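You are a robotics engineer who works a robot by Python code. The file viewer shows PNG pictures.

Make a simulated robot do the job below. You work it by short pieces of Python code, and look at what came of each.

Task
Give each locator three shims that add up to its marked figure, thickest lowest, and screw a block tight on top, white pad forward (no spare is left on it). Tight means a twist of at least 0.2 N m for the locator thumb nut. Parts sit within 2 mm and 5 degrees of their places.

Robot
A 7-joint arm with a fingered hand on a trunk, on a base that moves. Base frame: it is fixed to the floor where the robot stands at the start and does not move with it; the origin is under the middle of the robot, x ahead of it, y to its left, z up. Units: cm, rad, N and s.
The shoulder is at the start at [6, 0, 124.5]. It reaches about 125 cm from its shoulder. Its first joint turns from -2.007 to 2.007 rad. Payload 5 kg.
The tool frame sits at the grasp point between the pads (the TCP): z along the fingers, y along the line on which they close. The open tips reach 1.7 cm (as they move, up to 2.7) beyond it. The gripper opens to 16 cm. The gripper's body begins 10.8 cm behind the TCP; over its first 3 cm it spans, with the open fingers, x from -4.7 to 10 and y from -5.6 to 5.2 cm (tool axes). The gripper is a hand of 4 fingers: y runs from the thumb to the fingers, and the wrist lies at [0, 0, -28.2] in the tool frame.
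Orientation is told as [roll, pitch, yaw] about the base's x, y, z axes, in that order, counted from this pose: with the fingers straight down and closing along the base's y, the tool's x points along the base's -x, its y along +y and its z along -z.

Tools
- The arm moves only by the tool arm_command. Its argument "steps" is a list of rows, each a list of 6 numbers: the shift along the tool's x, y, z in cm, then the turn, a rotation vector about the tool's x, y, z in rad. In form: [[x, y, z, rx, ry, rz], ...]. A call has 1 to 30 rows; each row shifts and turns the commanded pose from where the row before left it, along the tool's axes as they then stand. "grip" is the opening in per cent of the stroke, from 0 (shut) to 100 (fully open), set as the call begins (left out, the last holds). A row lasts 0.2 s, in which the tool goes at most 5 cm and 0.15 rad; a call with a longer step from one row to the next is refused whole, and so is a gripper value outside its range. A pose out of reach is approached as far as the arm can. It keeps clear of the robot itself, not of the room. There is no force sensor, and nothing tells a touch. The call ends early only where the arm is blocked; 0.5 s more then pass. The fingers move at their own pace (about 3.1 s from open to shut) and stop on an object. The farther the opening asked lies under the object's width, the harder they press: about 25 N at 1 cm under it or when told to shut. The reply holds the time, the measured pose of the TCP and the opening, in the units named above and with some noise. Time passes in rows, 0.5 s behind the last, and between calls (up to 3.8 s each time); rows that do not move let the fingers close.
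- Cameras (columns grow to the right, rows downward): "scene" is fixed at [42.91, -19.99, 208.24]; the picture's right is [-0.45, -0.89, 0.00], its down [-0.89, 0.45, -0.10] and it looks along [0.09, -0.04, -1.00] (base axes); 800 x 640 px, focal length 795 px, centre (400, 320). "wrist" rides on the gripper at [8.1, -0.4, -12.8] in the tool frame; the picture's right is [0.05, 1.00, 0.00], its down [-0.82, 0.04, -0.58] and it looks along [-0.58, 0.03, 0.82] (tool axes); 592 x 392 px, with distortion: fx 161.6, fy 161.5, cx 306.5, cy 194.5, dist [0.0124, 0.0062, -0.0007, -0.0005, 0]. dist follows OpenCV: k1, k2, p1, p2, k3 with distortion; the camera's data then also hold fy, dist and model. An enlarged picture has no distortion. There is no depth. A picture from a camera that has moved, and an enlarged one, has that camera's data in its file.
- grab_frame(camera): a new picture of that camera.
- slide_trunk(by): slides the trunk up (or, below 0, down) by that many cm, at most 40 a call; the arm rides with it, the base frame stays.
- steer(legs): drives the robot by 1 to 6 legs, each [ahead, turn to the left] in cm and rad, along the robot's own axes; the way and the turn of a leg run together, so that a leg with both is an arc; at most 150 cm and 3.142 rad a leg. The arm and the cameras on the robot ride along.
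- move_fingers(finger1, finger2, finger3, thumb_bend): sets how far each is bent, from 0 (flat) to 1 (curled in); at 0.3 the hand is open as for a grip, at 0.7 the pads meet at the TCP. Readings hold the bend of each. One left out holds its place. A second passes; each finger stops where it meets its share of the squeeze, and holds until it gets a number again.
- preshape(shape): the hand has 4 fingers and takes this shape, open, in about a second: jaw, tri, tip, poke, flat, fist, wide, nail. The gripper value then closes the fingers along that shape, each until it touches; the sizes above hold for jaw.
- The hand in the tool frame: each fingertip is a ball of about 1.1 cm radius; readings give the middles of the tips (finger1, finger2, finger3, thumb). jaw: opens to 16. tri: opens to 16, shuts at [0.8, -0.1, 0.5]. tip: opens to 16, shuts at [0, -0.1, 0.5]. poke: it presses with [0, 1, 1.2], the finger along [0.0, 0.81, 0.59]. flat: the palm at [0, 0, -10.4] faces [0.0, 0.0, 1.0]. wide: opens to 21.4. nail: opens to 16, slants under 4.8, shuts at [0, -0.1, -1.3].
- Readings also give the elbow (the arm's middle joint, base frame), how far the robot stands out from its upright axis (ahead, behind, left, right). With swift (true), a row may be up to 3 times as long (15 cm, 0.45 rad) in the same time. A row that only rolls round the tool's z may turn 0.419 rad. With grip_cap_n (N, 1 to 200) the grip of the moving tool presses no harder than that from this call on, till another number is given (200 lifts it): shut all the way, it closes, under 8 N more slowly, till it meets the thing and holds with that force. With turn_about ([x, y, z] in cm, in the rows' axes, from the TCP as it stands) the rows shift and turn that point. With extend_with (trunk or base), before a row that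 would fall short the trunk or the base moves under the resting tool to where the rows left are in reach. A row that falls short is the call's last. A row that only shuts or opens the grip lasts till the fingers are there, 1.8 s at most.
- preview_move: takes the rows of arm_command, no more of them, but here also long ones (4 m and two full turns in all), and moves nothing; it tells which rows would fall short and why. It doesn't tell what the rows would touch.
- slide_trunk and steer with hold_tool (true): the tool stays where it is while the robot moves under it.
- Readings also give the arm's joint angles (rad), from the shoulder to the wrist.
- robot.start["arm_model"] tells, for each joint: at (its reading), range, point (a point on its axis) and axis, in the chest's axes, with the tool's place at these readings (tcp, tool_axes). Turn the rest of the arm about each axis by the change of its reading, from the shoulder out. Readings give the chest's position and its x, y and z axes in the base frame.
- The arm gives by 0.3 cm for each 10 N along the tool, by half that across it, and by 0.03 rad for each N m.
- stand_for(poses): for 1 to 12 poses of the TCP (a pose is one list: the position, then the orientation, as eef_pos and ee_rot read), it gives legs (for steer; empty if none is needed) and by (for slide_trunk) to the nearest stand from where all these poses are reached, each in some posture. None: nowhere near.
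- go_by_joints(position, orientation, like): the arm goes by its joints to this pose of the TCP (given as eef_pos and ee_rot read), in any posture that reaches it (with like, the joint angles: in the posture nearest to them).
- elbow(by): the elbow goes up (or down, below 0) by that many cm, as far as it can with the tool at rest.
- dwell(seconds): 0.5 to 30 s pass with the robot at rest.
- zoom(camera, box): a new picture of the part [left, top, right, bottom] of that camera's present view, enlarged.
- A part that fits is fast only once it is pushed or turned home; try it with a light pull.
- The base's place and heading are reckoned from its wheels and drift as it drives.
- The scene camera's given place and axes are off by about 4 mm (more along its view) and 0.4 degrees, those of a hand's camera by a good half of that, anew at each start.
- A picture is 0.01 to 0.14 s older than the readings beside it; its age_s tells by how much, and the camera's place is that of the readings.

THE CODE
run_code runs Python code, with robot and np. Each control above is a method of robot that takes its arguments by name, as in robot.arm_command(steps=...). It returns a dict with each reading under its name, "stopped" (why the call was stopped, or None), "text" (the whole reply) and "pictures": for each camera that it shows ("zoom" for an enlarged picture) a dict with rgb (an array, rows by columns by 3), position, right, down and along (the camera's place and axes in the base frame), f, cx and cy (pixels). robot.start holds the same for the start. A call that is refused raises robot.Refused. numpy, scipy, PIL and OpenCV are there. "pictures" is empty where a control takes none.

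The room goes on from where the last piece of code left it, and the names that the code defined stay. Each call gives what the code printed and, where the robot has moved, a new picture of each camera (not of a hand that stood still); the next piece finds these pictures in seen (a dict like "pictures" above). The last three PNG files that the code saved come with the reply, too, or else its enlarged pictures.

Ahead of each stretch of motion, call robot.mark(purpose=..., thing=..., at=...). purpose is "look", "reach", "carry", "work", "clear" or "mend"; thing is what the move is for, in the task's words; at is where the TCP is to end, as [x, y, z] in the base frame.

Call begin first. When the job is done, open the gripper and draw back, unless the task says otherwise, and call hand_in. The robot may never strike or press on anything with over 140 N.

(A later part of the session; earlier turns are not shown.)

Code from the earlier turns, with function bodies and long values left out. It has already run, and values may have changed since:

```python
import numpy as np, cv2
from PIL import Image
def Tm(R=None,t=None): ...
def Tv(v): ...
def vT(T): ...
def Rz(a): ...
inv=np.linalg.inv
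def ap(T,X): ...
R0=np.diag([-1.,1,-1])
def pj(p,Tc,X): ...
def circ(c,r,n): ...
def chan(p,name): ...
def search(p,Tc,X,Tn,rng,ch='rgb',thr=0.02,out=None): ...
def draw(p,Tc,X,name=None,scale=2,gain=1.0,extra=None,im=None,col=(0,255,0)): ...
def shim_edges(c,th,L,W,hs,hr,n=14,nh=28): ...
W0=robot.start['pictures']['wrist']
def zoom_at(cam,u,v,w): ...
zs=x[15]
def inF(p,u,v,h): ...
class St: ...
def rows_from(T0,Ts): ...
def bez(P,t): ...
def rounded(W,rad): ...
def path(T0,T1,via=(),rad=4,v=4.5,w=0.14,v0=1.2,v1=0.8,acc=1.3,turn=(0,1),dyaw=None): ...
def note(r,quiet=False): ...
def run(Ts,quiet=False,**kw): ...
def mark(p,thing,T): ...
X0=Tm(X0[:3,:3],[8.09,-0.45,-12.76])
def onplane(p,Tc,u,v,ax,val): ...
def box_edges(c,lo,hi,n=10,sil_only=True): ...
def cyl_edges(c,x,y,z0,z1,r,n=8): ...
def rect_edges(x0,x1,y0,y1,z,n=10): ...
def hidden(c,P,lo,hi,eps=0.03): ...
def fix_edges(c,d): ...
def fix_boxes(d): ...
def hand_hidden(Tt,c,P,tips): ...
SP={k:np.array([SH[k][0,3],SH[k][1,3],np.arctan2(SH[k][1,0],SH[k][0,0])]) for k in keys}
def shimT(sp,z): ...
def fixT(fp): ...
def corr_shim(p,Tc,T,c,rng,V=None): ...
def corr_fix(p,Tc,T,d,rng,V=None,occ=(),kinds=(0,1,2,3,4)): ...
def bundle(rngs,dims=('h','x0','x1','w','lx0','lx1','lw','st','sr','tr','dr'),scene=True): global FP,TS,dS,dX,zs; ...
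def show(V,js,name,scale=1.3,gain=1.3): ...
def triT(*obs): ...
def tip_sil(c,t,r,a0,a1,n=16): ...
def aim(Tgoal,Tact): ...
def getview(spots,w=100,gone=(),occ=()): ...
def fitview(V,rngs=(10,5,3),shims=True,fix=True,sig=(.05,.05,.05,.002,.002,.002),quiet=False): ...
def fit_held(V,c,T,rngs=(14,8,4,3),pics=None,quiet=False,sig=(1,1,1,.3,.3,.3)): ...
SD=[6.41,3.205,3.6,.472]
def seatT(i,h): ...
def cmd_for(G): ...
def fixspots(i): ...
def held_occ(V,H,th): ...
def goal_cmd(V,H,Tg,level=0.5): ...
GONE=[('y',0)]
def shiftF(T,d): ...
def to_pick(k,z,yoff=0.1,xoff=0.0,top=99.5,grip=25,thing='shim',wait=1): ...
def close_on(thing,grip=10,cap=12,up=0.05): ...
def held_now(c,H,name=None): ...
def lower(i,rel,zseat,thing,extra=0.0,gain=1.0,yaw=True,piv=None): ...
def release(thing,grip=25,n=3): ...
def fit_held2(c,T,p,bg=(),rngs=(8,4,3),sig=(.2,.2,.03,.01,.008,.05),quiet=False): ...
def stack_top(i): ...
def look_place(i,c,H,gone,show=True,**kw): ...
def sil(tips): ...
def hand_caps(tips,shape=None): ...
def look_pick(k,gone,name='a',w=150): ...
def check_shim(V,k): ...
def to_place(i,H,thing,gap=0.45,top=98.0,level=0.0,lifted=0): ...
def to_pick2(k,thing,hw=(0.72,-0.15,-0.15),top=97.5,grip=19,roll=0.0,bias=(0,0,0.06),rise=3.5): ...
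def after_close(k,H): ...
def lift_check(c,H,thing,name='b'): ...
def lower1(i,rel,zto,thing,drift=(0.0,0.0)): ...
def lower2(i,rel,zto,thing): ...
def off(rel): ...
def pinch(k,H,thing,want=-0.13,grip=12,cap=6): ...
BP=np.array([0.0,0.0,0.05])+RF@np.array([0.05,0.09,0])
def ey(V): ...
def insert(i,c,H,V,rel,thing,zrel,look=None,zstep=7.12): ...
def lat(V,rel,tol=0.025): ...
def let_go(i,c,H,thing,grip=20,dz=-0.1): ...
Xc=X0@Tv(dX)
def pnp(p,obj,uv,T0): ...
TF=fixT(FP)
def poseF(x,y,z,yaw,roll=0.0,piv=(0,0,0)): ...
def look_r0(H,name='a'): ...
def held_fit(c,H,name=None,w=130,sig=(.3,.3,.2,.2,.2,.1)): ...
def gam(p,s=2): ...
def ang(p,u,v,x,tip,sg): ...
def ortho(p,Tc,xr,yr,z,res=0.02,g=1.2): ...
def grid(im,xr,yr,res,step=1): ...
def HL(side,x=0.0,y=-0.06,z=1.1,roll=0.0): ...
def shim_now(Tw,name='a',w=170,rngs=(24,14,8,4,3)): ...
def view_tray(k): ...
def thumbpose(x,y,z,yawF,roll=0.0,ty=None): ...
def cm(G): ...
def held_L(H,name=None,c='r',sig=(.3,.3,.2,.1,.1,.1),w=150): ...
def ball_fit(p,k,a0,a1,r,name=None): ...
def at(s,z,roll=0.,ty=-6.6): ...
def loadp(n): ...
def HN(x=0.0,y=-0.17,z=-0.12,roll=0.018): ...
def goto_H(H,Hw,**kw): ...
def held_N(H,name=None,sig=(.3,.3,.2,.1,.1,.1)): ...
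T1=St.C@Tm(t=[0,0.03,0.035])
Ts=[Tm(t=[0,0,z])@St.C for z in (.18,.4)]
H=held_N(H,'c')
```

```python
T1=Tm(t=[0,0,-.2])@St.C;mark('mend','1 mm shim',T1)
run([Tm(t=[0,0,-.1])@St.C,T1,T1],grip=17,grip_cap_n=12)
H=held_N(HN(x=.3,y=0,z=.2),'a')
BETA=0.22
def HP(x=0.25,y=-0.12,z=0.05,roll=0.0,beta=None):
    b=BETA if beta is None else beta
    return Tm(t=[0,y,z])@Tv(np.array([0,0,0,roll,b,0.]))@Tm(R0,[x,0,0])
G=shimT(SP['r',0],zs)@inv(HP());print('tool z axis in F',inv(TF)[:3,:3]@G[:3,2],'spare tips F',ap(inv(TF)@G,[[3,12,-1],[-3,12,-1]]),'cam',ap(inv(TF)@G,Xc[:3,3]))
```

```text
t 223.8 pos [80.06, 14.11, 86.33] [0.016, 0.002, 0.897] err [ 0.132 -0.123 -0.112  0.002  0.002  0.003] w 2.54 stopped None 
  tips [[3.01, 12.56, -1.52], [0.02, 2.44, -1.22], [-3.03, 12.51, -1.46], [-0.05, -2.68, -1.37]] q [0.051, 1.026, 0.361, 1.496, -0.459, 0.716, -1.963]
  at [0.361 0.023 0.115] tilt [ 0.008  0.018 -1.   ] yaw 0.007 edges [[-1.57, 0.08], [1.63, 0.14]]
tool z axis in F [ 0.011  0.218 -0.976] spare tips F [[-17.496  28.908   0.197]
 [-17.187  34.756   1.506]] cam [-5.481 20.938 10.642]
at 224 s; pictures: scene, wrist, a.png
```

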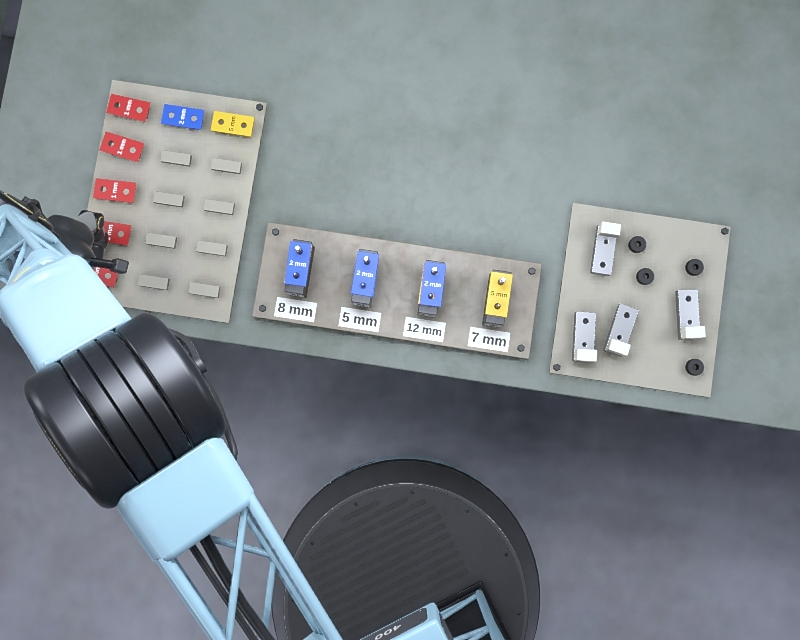

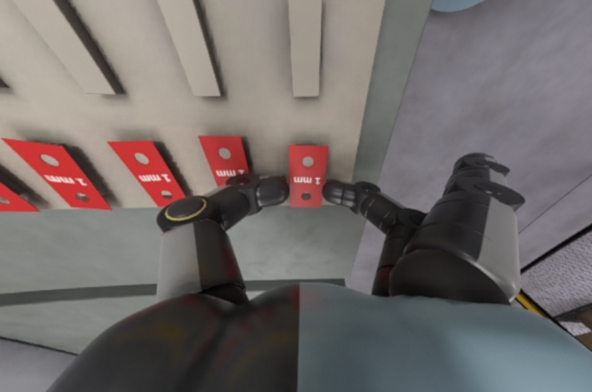

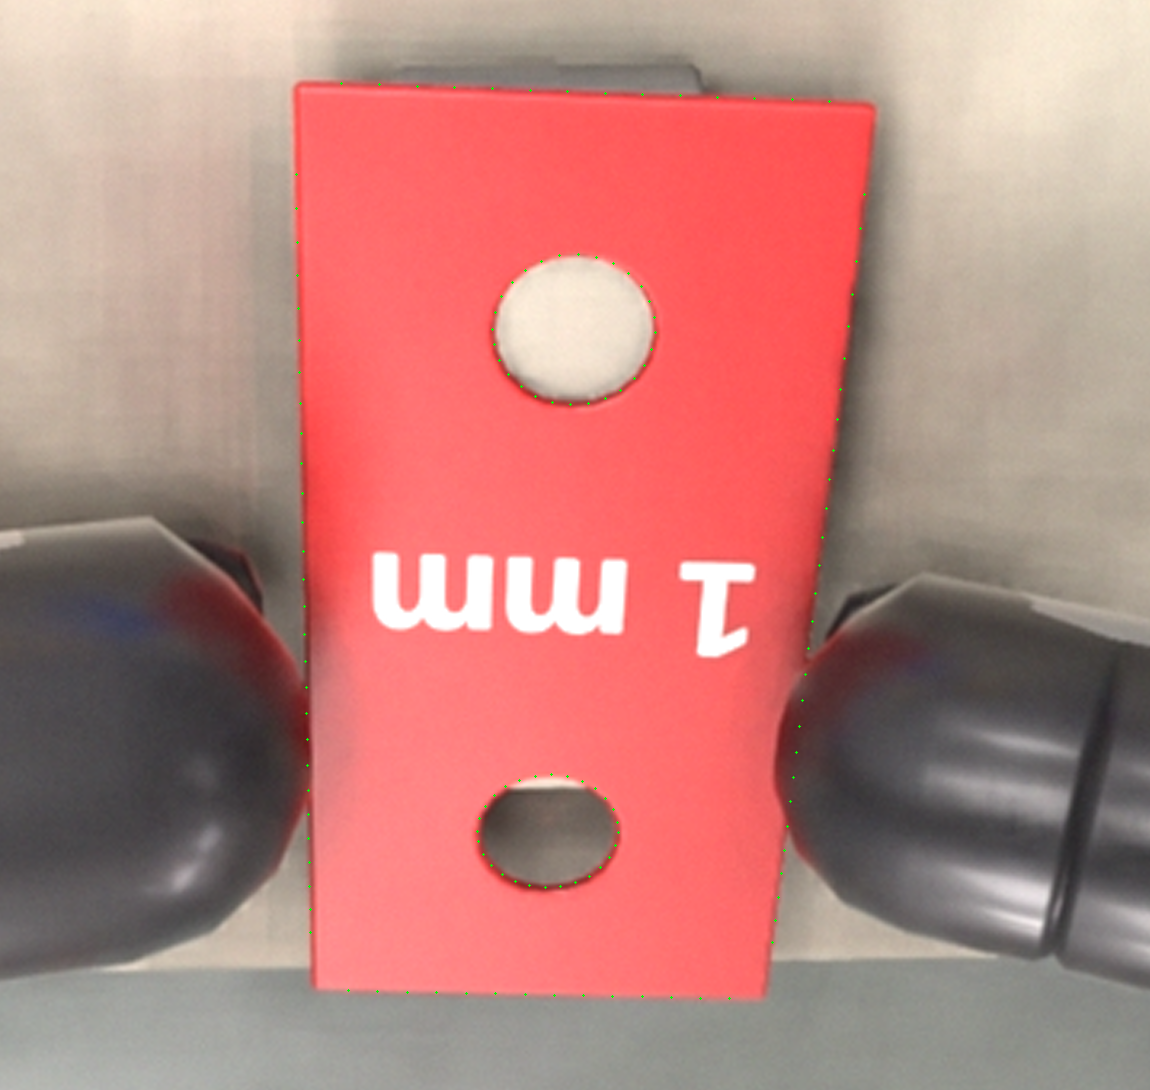

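```python
BETA=-0.22
Hw=HP(x=0.2,y=-0.06,z=0.05)
T1=St.C@H@inv(Hw);print(vT(inv(St.C)@T1))
mark('reach','1 mm shim',T1);run(path(St.C,T1,w=.07,v=.3,v0=.3,v1=.3))
def held_P(H,name=None,sig=(.3,.3,.2,.1,.1,.1)):
    p=zoom_at('wrist',306,178,130);H2=fit_held2('r',H,p,rngs=(20,14,8,4,3),sig=sig,quiet=True)
    s=-H2[0,3]/H2[0,0];E=ap(H2,[[s,-1.6,0],[s,1.6,0]])
    print('  at',H2[:3,3].round(3),'tilt',H2[:3,2].round(3),'yaw',round(np.arctan2(H2[1,0],-H2[0,0]),3),'edges',E[:,1:].round(2).tolist())
    if name:
        im=draw(p,Xc,ap(H2,shim_edges(ap(inv(H2),X0[:3,3]),.1,*SD)[0]),None,3.2,2.0);Image.fromarray(im[0:1150,400:1550]).save(name+'.png')
    return H2
H=held_P(Hw,'a',sig=(.3,.3,.2,.02,.02,.1))
def r_moved(k):
    Hn=inv(St.T)@shimT(SP[k],zs);c=pj(W0,Xc,Hn[:3,3])[0];p=zoom_at('wrist',c[0],c[1]-5,130)
    H2=fit_held2(k[0],Hn,p,rngs=(14,8,4,3),sig=(.3,.3,.1,.05,.05,.1),quiet=True);print(k,'moved',vT(inv(Hn)@H2))
r_moved(('r',1))
```

```text
[ 0.151  0.085  0.066  0.019  0.212 -0.005]
t 225.0 pos [79.89, 14.2, 86.4] [0.0, 0.216, 0.912] err [ 0.068 -0.022 -0.235  0.001  0.004 -0.005] w 2.54 stopped None 
  tips [[3.01, 12.56, -1.52], [0.02, 2.44, -1.22], [-3.03, 12.51, -1.46], [-0.05, -2.68, -1.37]] q [-0.073, 1.08, 0.276, 1.346, -0.468, 0.96, -1.941]
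  at [ 0.255 -0.069  0.215] tilt [ 0.222  0.001 -0.975] yaw -0.007 edges [[-1.67, 0.16], [1.53, 0.16]]
('r', 1) moved [-0.018 -0.057  0.017  0.005  0.002  0.004]
at 225 s; pictures: scene, wrist, a.png
```

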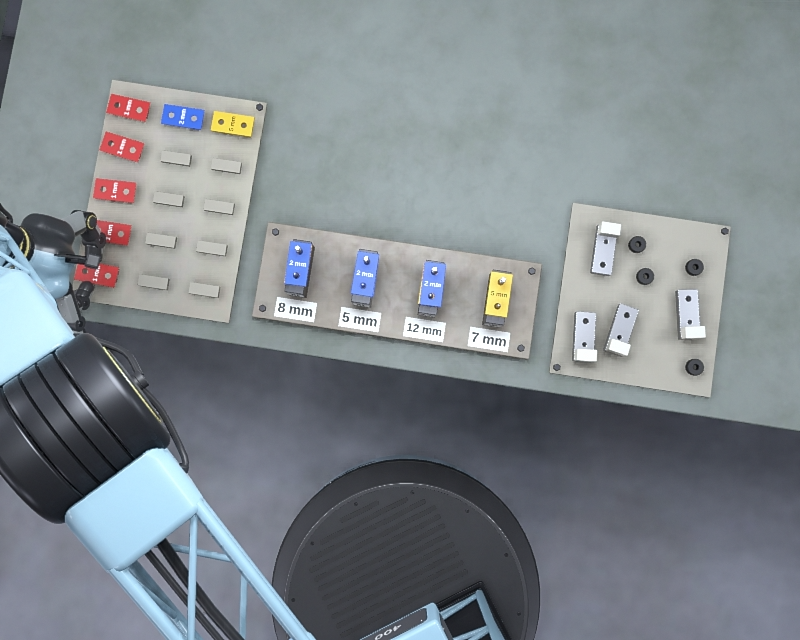

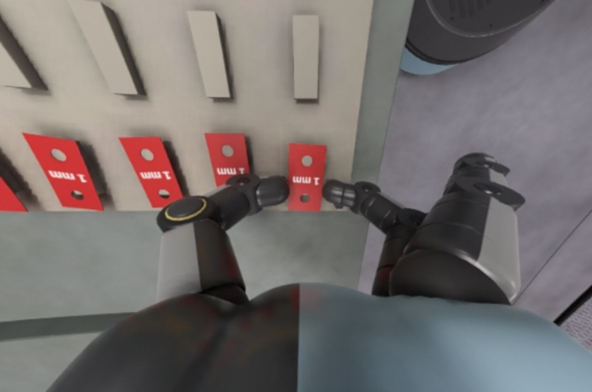

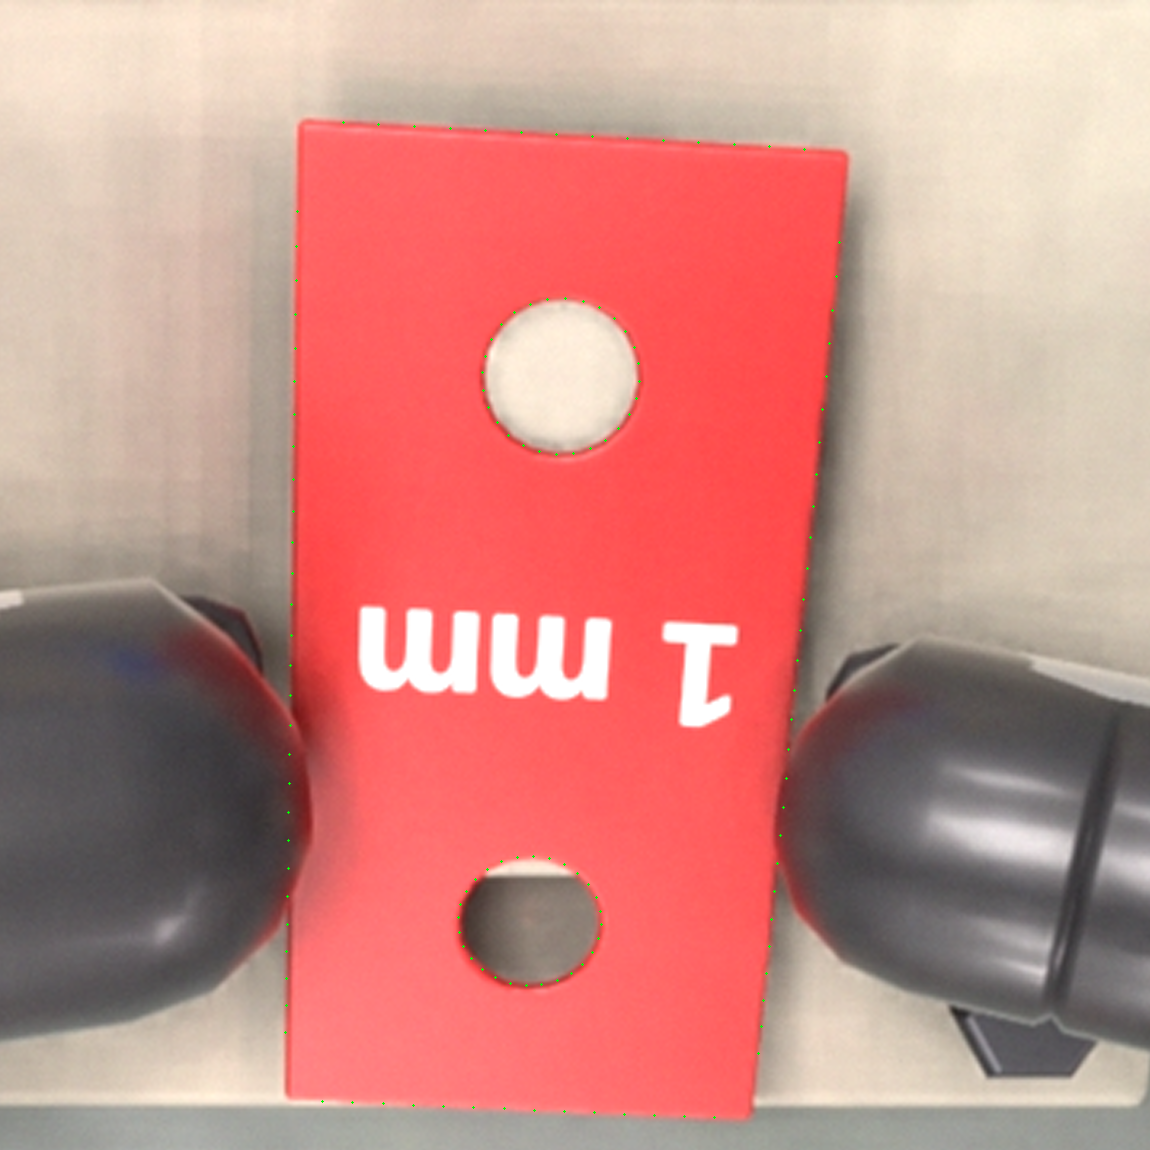

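```python
T1=Tm(t=[0,0,-.11])@St.C;mark('reach','1 mm shim',T1);run([T1])
H=held_P(H,'a',sig=(.3,.3,.2,.02,.02,.1));r_moved(('r',1))
```

```text
t 225.5 pos [79.93, 14.24, 86.1] [-0.002, 0.216, 0.912] err [-0.027 -0.029 -0.061  0.003  0.004 -0.005] w 2.54 stopped None 
  tips [[3.01, 12.56, -1.52], [0.02, 2.44, -1.22], [-3.03, 12.51, -1.46], [-0.05, -2.68, -1.37]] q [-0.075, 1.084, 0.274, 1.344, -0.468, 0.958, -1.939]
  at [ 0.292 -0.04   0.058] tilt [ 0.224  0.001 -0.974] yaw -0.007 edges [[-1.64, -0.01], [1.56, -0.01]]
('r', 1) moved [ 0.037 -0.014 -0.066  0.011 -0.004  0.007]
at 226 s; pictures: scene, wrist, a.png
```

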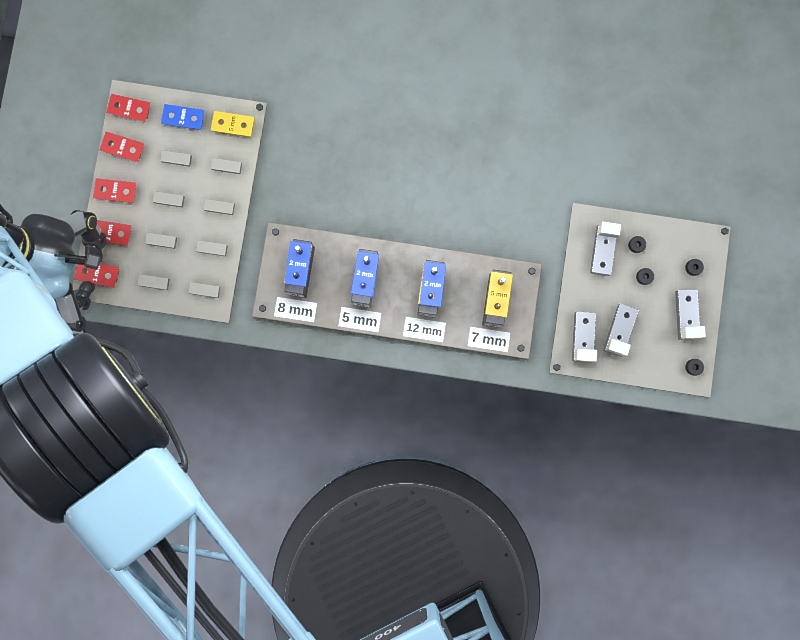

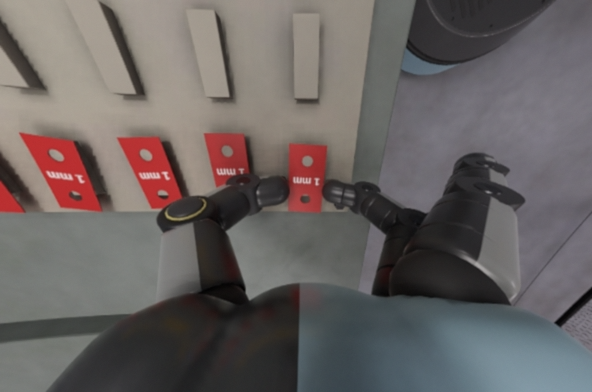

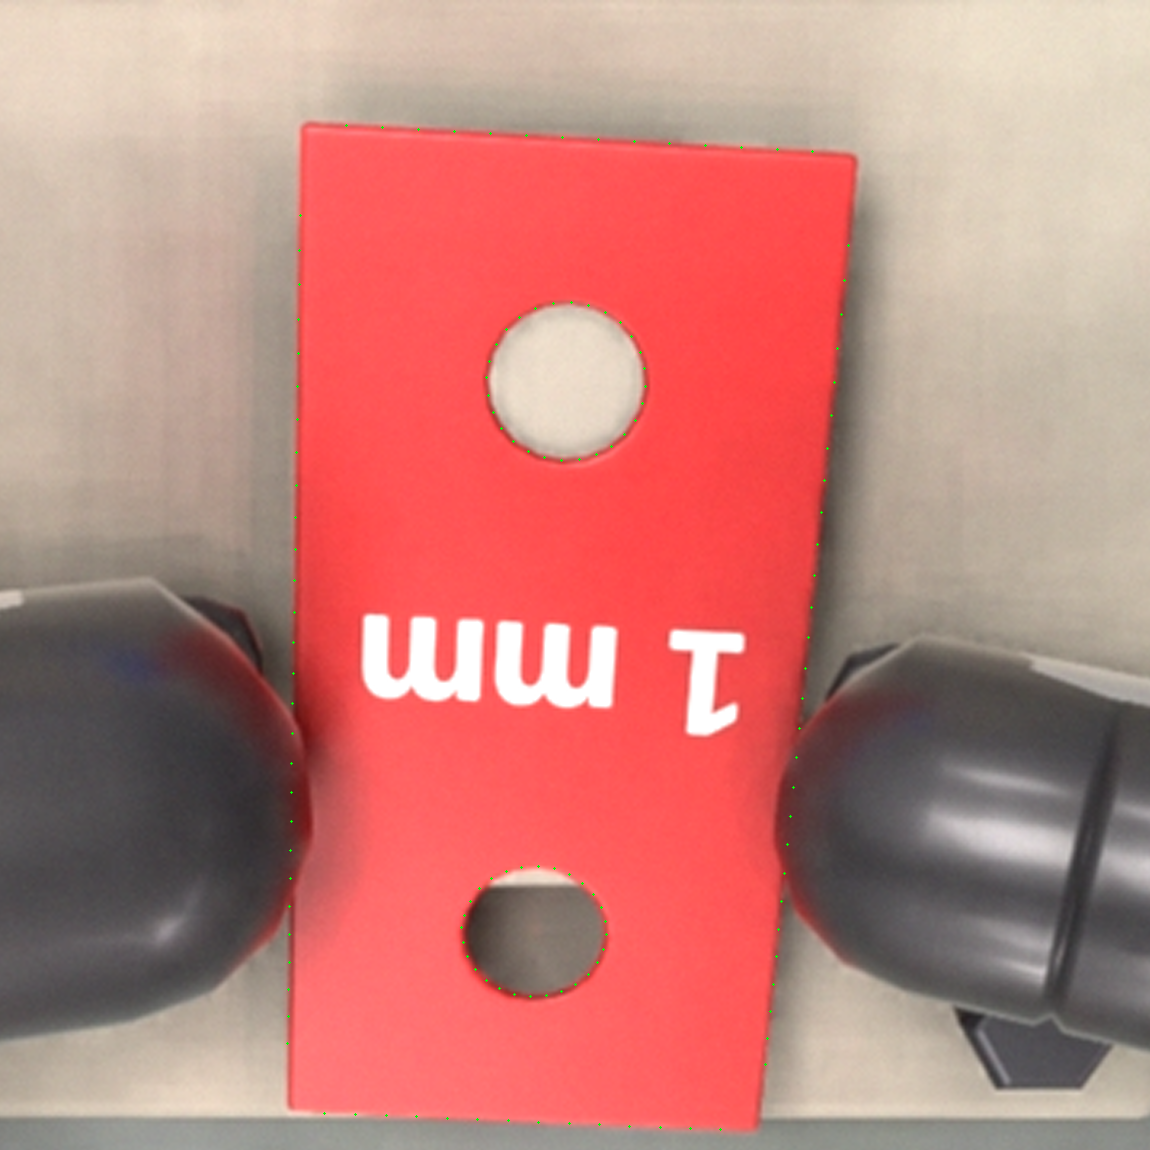

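```python
T1=Tm(t=[0,0,.06])@St.C;mark('reach','1 mm shim',T1)
run([T1,T1,T1,T1],grip=11.5,grip_cap_n=1.5);print(St.r['bend'])
H=held_P(H,'a')
```

```text
t 226.8 pos [79.92, 14.25, 86.12] [-0.003, 0.215, 0.909] err [-0.037 -0.015 -0.022  0.003  0.003 -0.002] w 2.41 stopped None 
  tips [[3.09, 11.89, -0.83], [0.04, 2.31, -1.14], [-2.98, 11.76, -0.95], [0.02, -2.39, -1.42]] q [-0.075, 1.084, 0.274, 1.344, -0.468, 0.958, -1.939]
[0.06, 0.69, 0.07, 0.55]
  at [0.292 0.022 0.05 ] tilt [ 0.224  0.027 -0.974] yaw -0.016 edges [[-1.58, -0.05], [1.62, 0.02]]
at 227 s; pictures: scene, wrist, a.png
```

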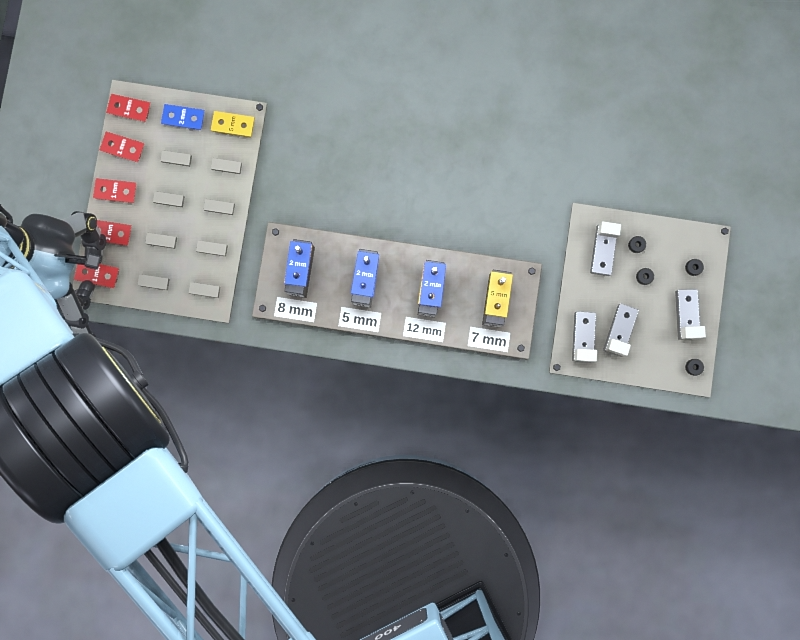

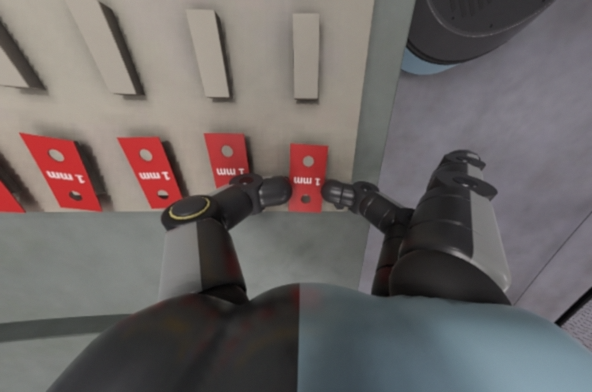

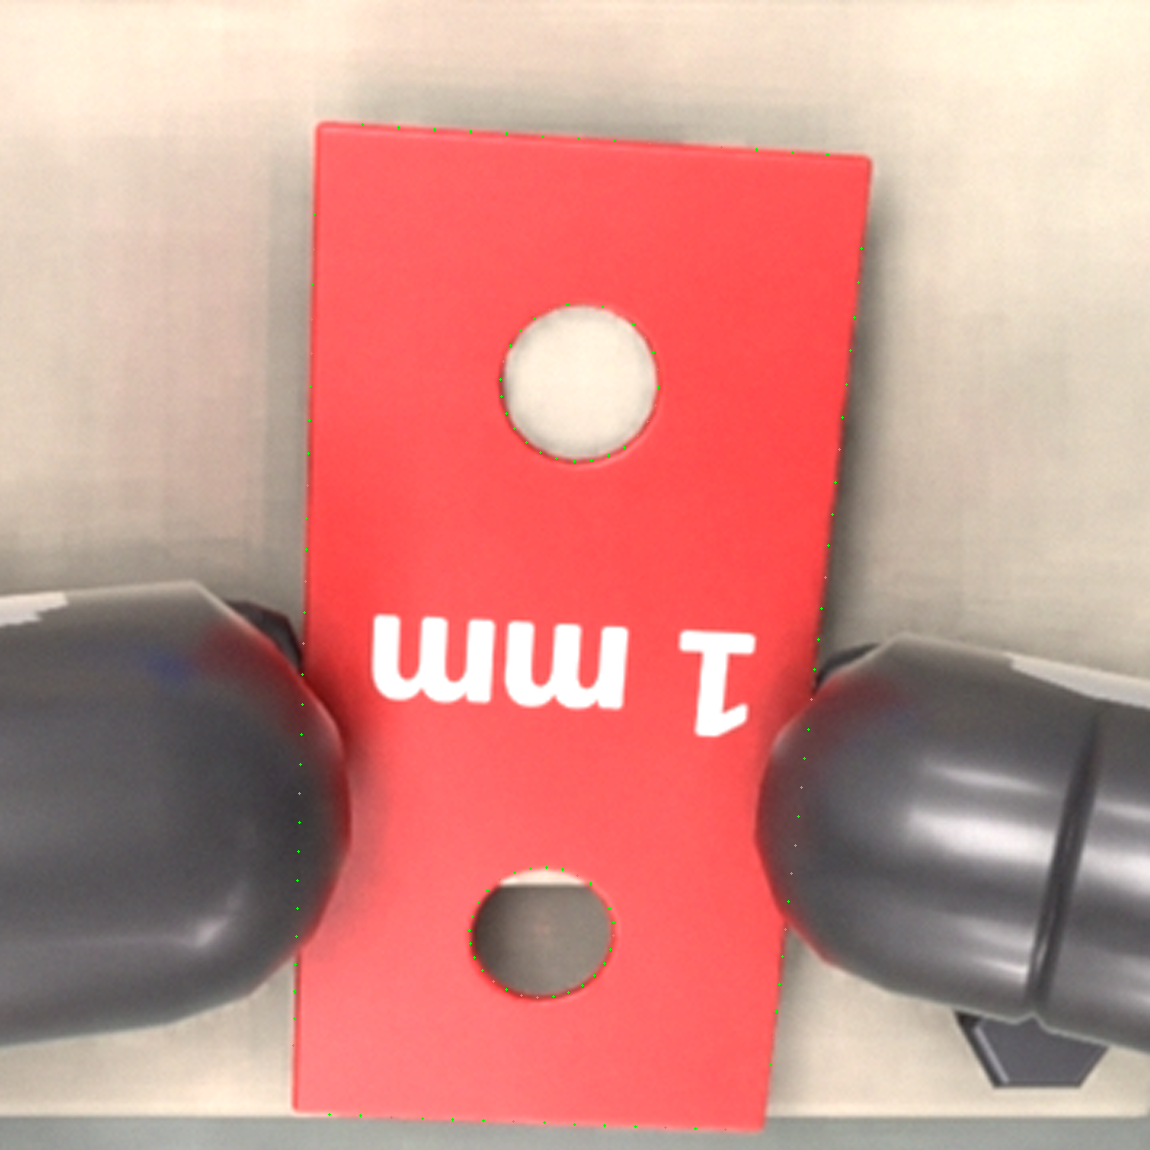

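```python
Ts=[Tm(t=[0,0,z])@St.C for z in (0.0,.18,.4)]
mark('carry','1 mm shim',Ts[-1]);run(Ts)
H=held_P(H,'a')
note(robot.dwell(seconds=1.2));H=held_P(H,'b')
note(robot.dwell(seconds=1.2));H=held_P(H,'c')
```

```text
t 227.8 pos [79.81, 14.14, 86.49] [-0.003, 0.215, 0.909] err [ 0.107  0.004  0.04   0.003  0.003 -0.002] w 2.37 stopped None 
  tips [[2.98, 11.76, -0.92], [0.04, 2.31, -1.14], [-2.95, 11.88, -0.91], [0.02, -2.39, -1.42]] q [-0.073, 1.077, 0.276, 1.347, -0.466, 0.962, -1.941]
  at [0.291 0.02  0.07 ] tilt [ 0.204  0.029 -0.979] yaw -0.014 edges [[-1.58, -0.03], [1.61, 0.05]]
t 229.0 pos [79.79, 14.13, 86.51] [-0.003, 0.215, 0.909] err [ 0.131  0.013  0.024  0.003  0.003 -0.002] w 2.37 stopped None 
  tips [[2.98, 11.76, -0.92], [0.04, 2.31, -1.14], [-2.95, 11.88, -0.91], [0.02, -2.39, -1.42]] q [-0.073, 1.077, 0.276, 1.347, -0.466, 0.962, -1.941]
  at [0.292 0.019 0.069] tilt [ 0.204  0.03  -0.979] yaw -0.014 edges [[-1.58, -0.03], [1.61, 0.05]]
t 230.2 pos [79.79, 14.14, 86.51] [-0.003, 0.215, 0.909] err [ 0.123  0.02   0.023  0.003  0.003 -0.002] w 2.37 stopped None 
  tips [[2.98, 11.76, -0.92], [0.04, 2.31, -1.14], [-2.95, 11.88, -0.91], [0.02, -2.39, -1.42]] q [-0.073, 1.077, 0.276, 1.347, -0.466, 0.962, -1.941]
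  at [0.291 0.019 0.071] tilt [ 0.205  0.029 -0.978] yaw -0.014 edges [[-1.58, -0.03], [1.61, 0.05]]
at 230 s; pictures: scene, wrist, a.png, b.png, c.png
```

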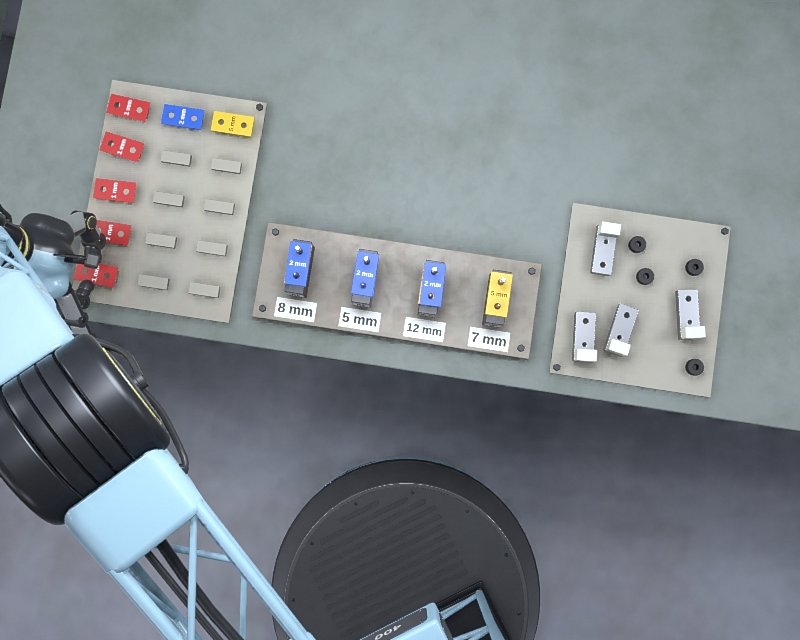

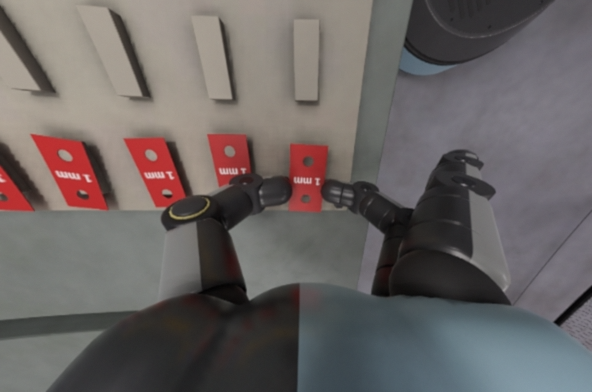

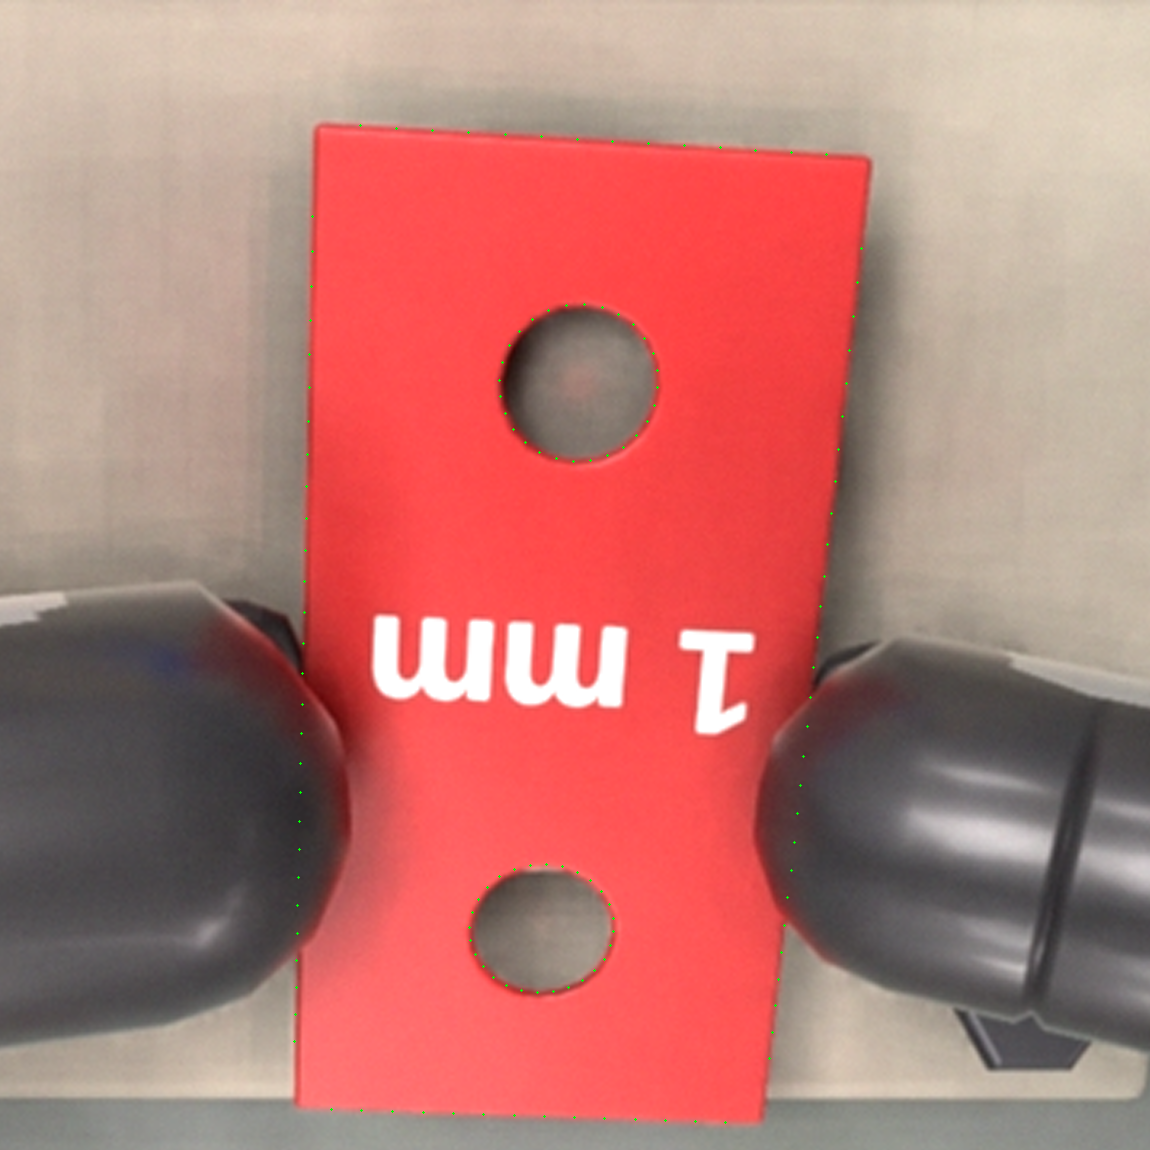

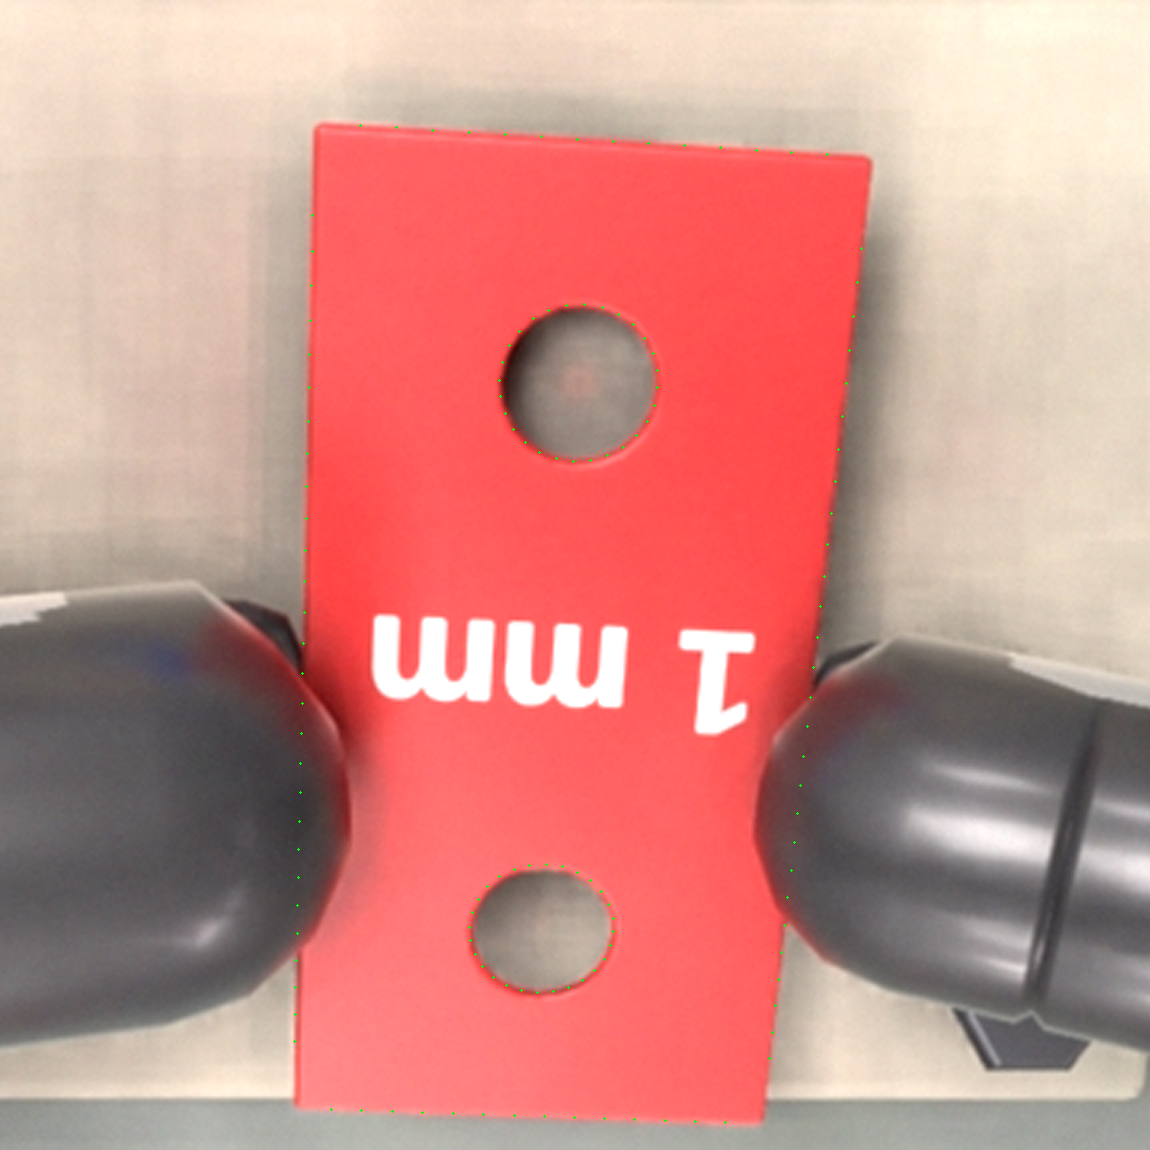

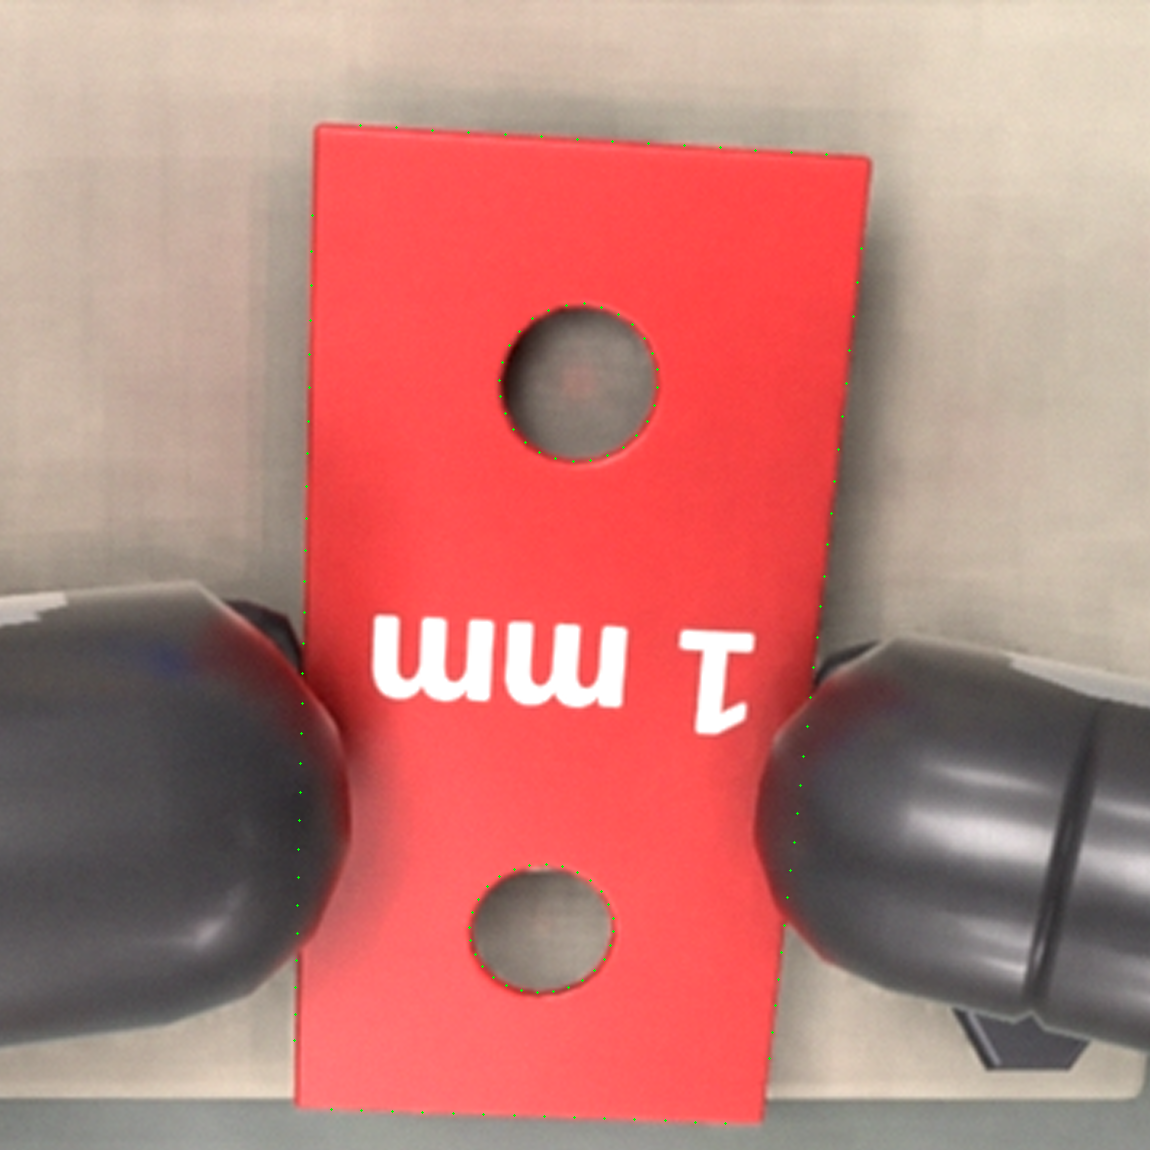

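```python
GONE.append(('r',0));BIAS=BP
to_place(0,H,'1 mm shim',gap=0.45,level=1.0,lifted=0.4);print(St.r['bend'])
H0=H.copy()
V60,H,rel=look_place(0,'r',H,GONE,sig=(.2,.2,.05,.02,.03,.05));print(vT(inv(H0)@H))
```

```text
rows 17
t 234.1 pos [66.28, -15.09, 95.23] [0.026, 0.204, -0.6] err [-0.006 -0.096 -0.162  0.003 -0.002  0.001] w 2.36 stopped None 
  tips [[2.98, 11.76, -0.92], [0.04, 2.31, -1.14], [-2.95, 11.88, -0.91], [0.02, -2.39, -1.42]] q [0.356, 0.754, 0.096, 1.775, 0.033, 0.801, -1.276]
[0.06, 0.69, 0.08, 0.55]
view n 281 med 0.28 d [ 0.021 -0.014  0.057 -0.001  0.002  0.   ] act [ 66.341 -14.975  95.195] [ 0.027  0.207 -0.599]
held n 121 med 0.32 pos [0.292 0.015 0.067] rot [ 0.03  -0.195  0.016]
in fixture [-0.027 -0.066  8.814 -0.005  0.012  0.002] stud hole [-0.027 -0.061  0.501] seat 5.4
[ 0.    -0.005  0.004 -0.003  0.011  0.002]
at 234 s; pictures: scene, wrist, a.png
```

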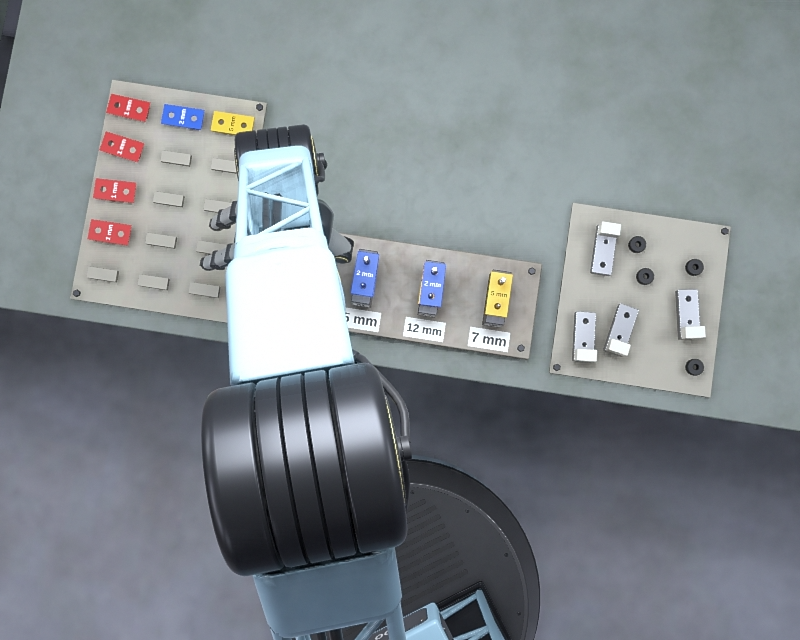

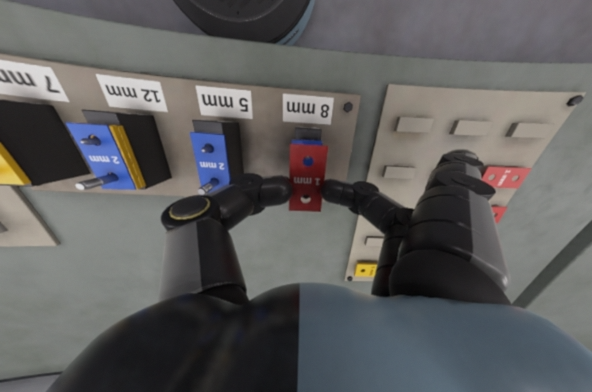

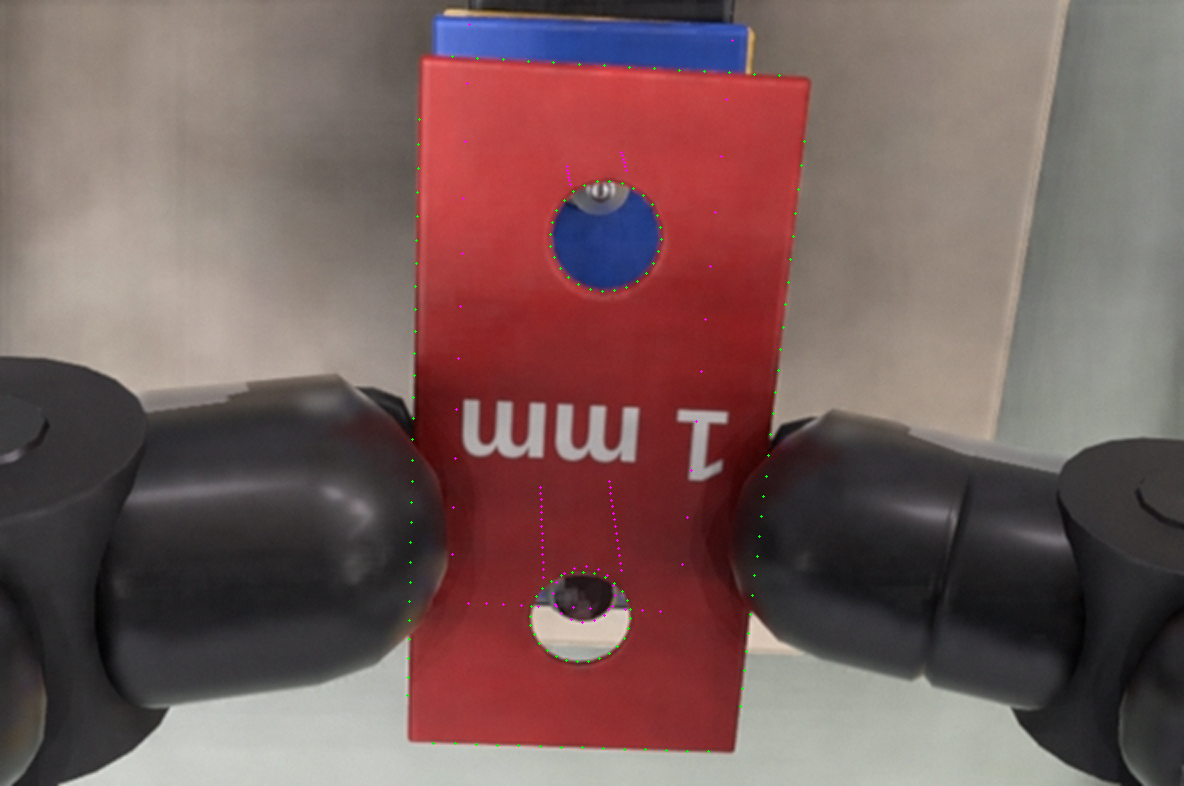

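```python
def lookR(i,H): return look_place(i,'r',H,GONE,sig=(.2,.2,.05,.02,.03,.05))
def step_to(i,V,H,rel,z,thing,fr=(.3,.7,1),gain=(1,.9),yawtol=.015):
    dx,dy=lat(V,rel,0.02);L=off(rel)[2]-z;C=St.C.copy();e=vT(rel)
    if abs(e[5])>yawtol:
        q=ap(seatT(i,0)@rel,[1.8,0,0]);C=Tm(t=q)@Tm(Rz(-e[5]))@Tm(t=-q)@C
    Ts=[shiftF(C,[dx*gain[0],dy*gain[1],-L*s]) for s in fr];mark('carry',thing,Ts[-1]);run(Ts,quiet=True)
    V,H2,rel=lookR(i,H);print('   slip',vT(inv(H)@H2));return V,H2,rel
V61,H,rel=step_to(0,V60,H,rel,8.42,'1 mm shim',fr=(.4,1),gain=(1,1))
```

```text
view n 276 med 0.23 d [ 0.144 -0.069  0.075 -0.     0.002  0.   ] act [ 66.476 -15.034  94.802] [ 0.028  0.207 -0.599]
held n 118 med 0.29 pos [0.294 0.014 0.061] rot [ 0.031 -0.195  0.016]
in fixture [ 0.117 -0.036  8.427 -0.006  0.013  0.002] stud hole [ 0.117 -0.032  0.113] seat 5.4
   slip [-0.001 -0.001  0.006 -0.001  0.001 -0.   ]
at 235 s; pictures: scene, wrist, a.png
```

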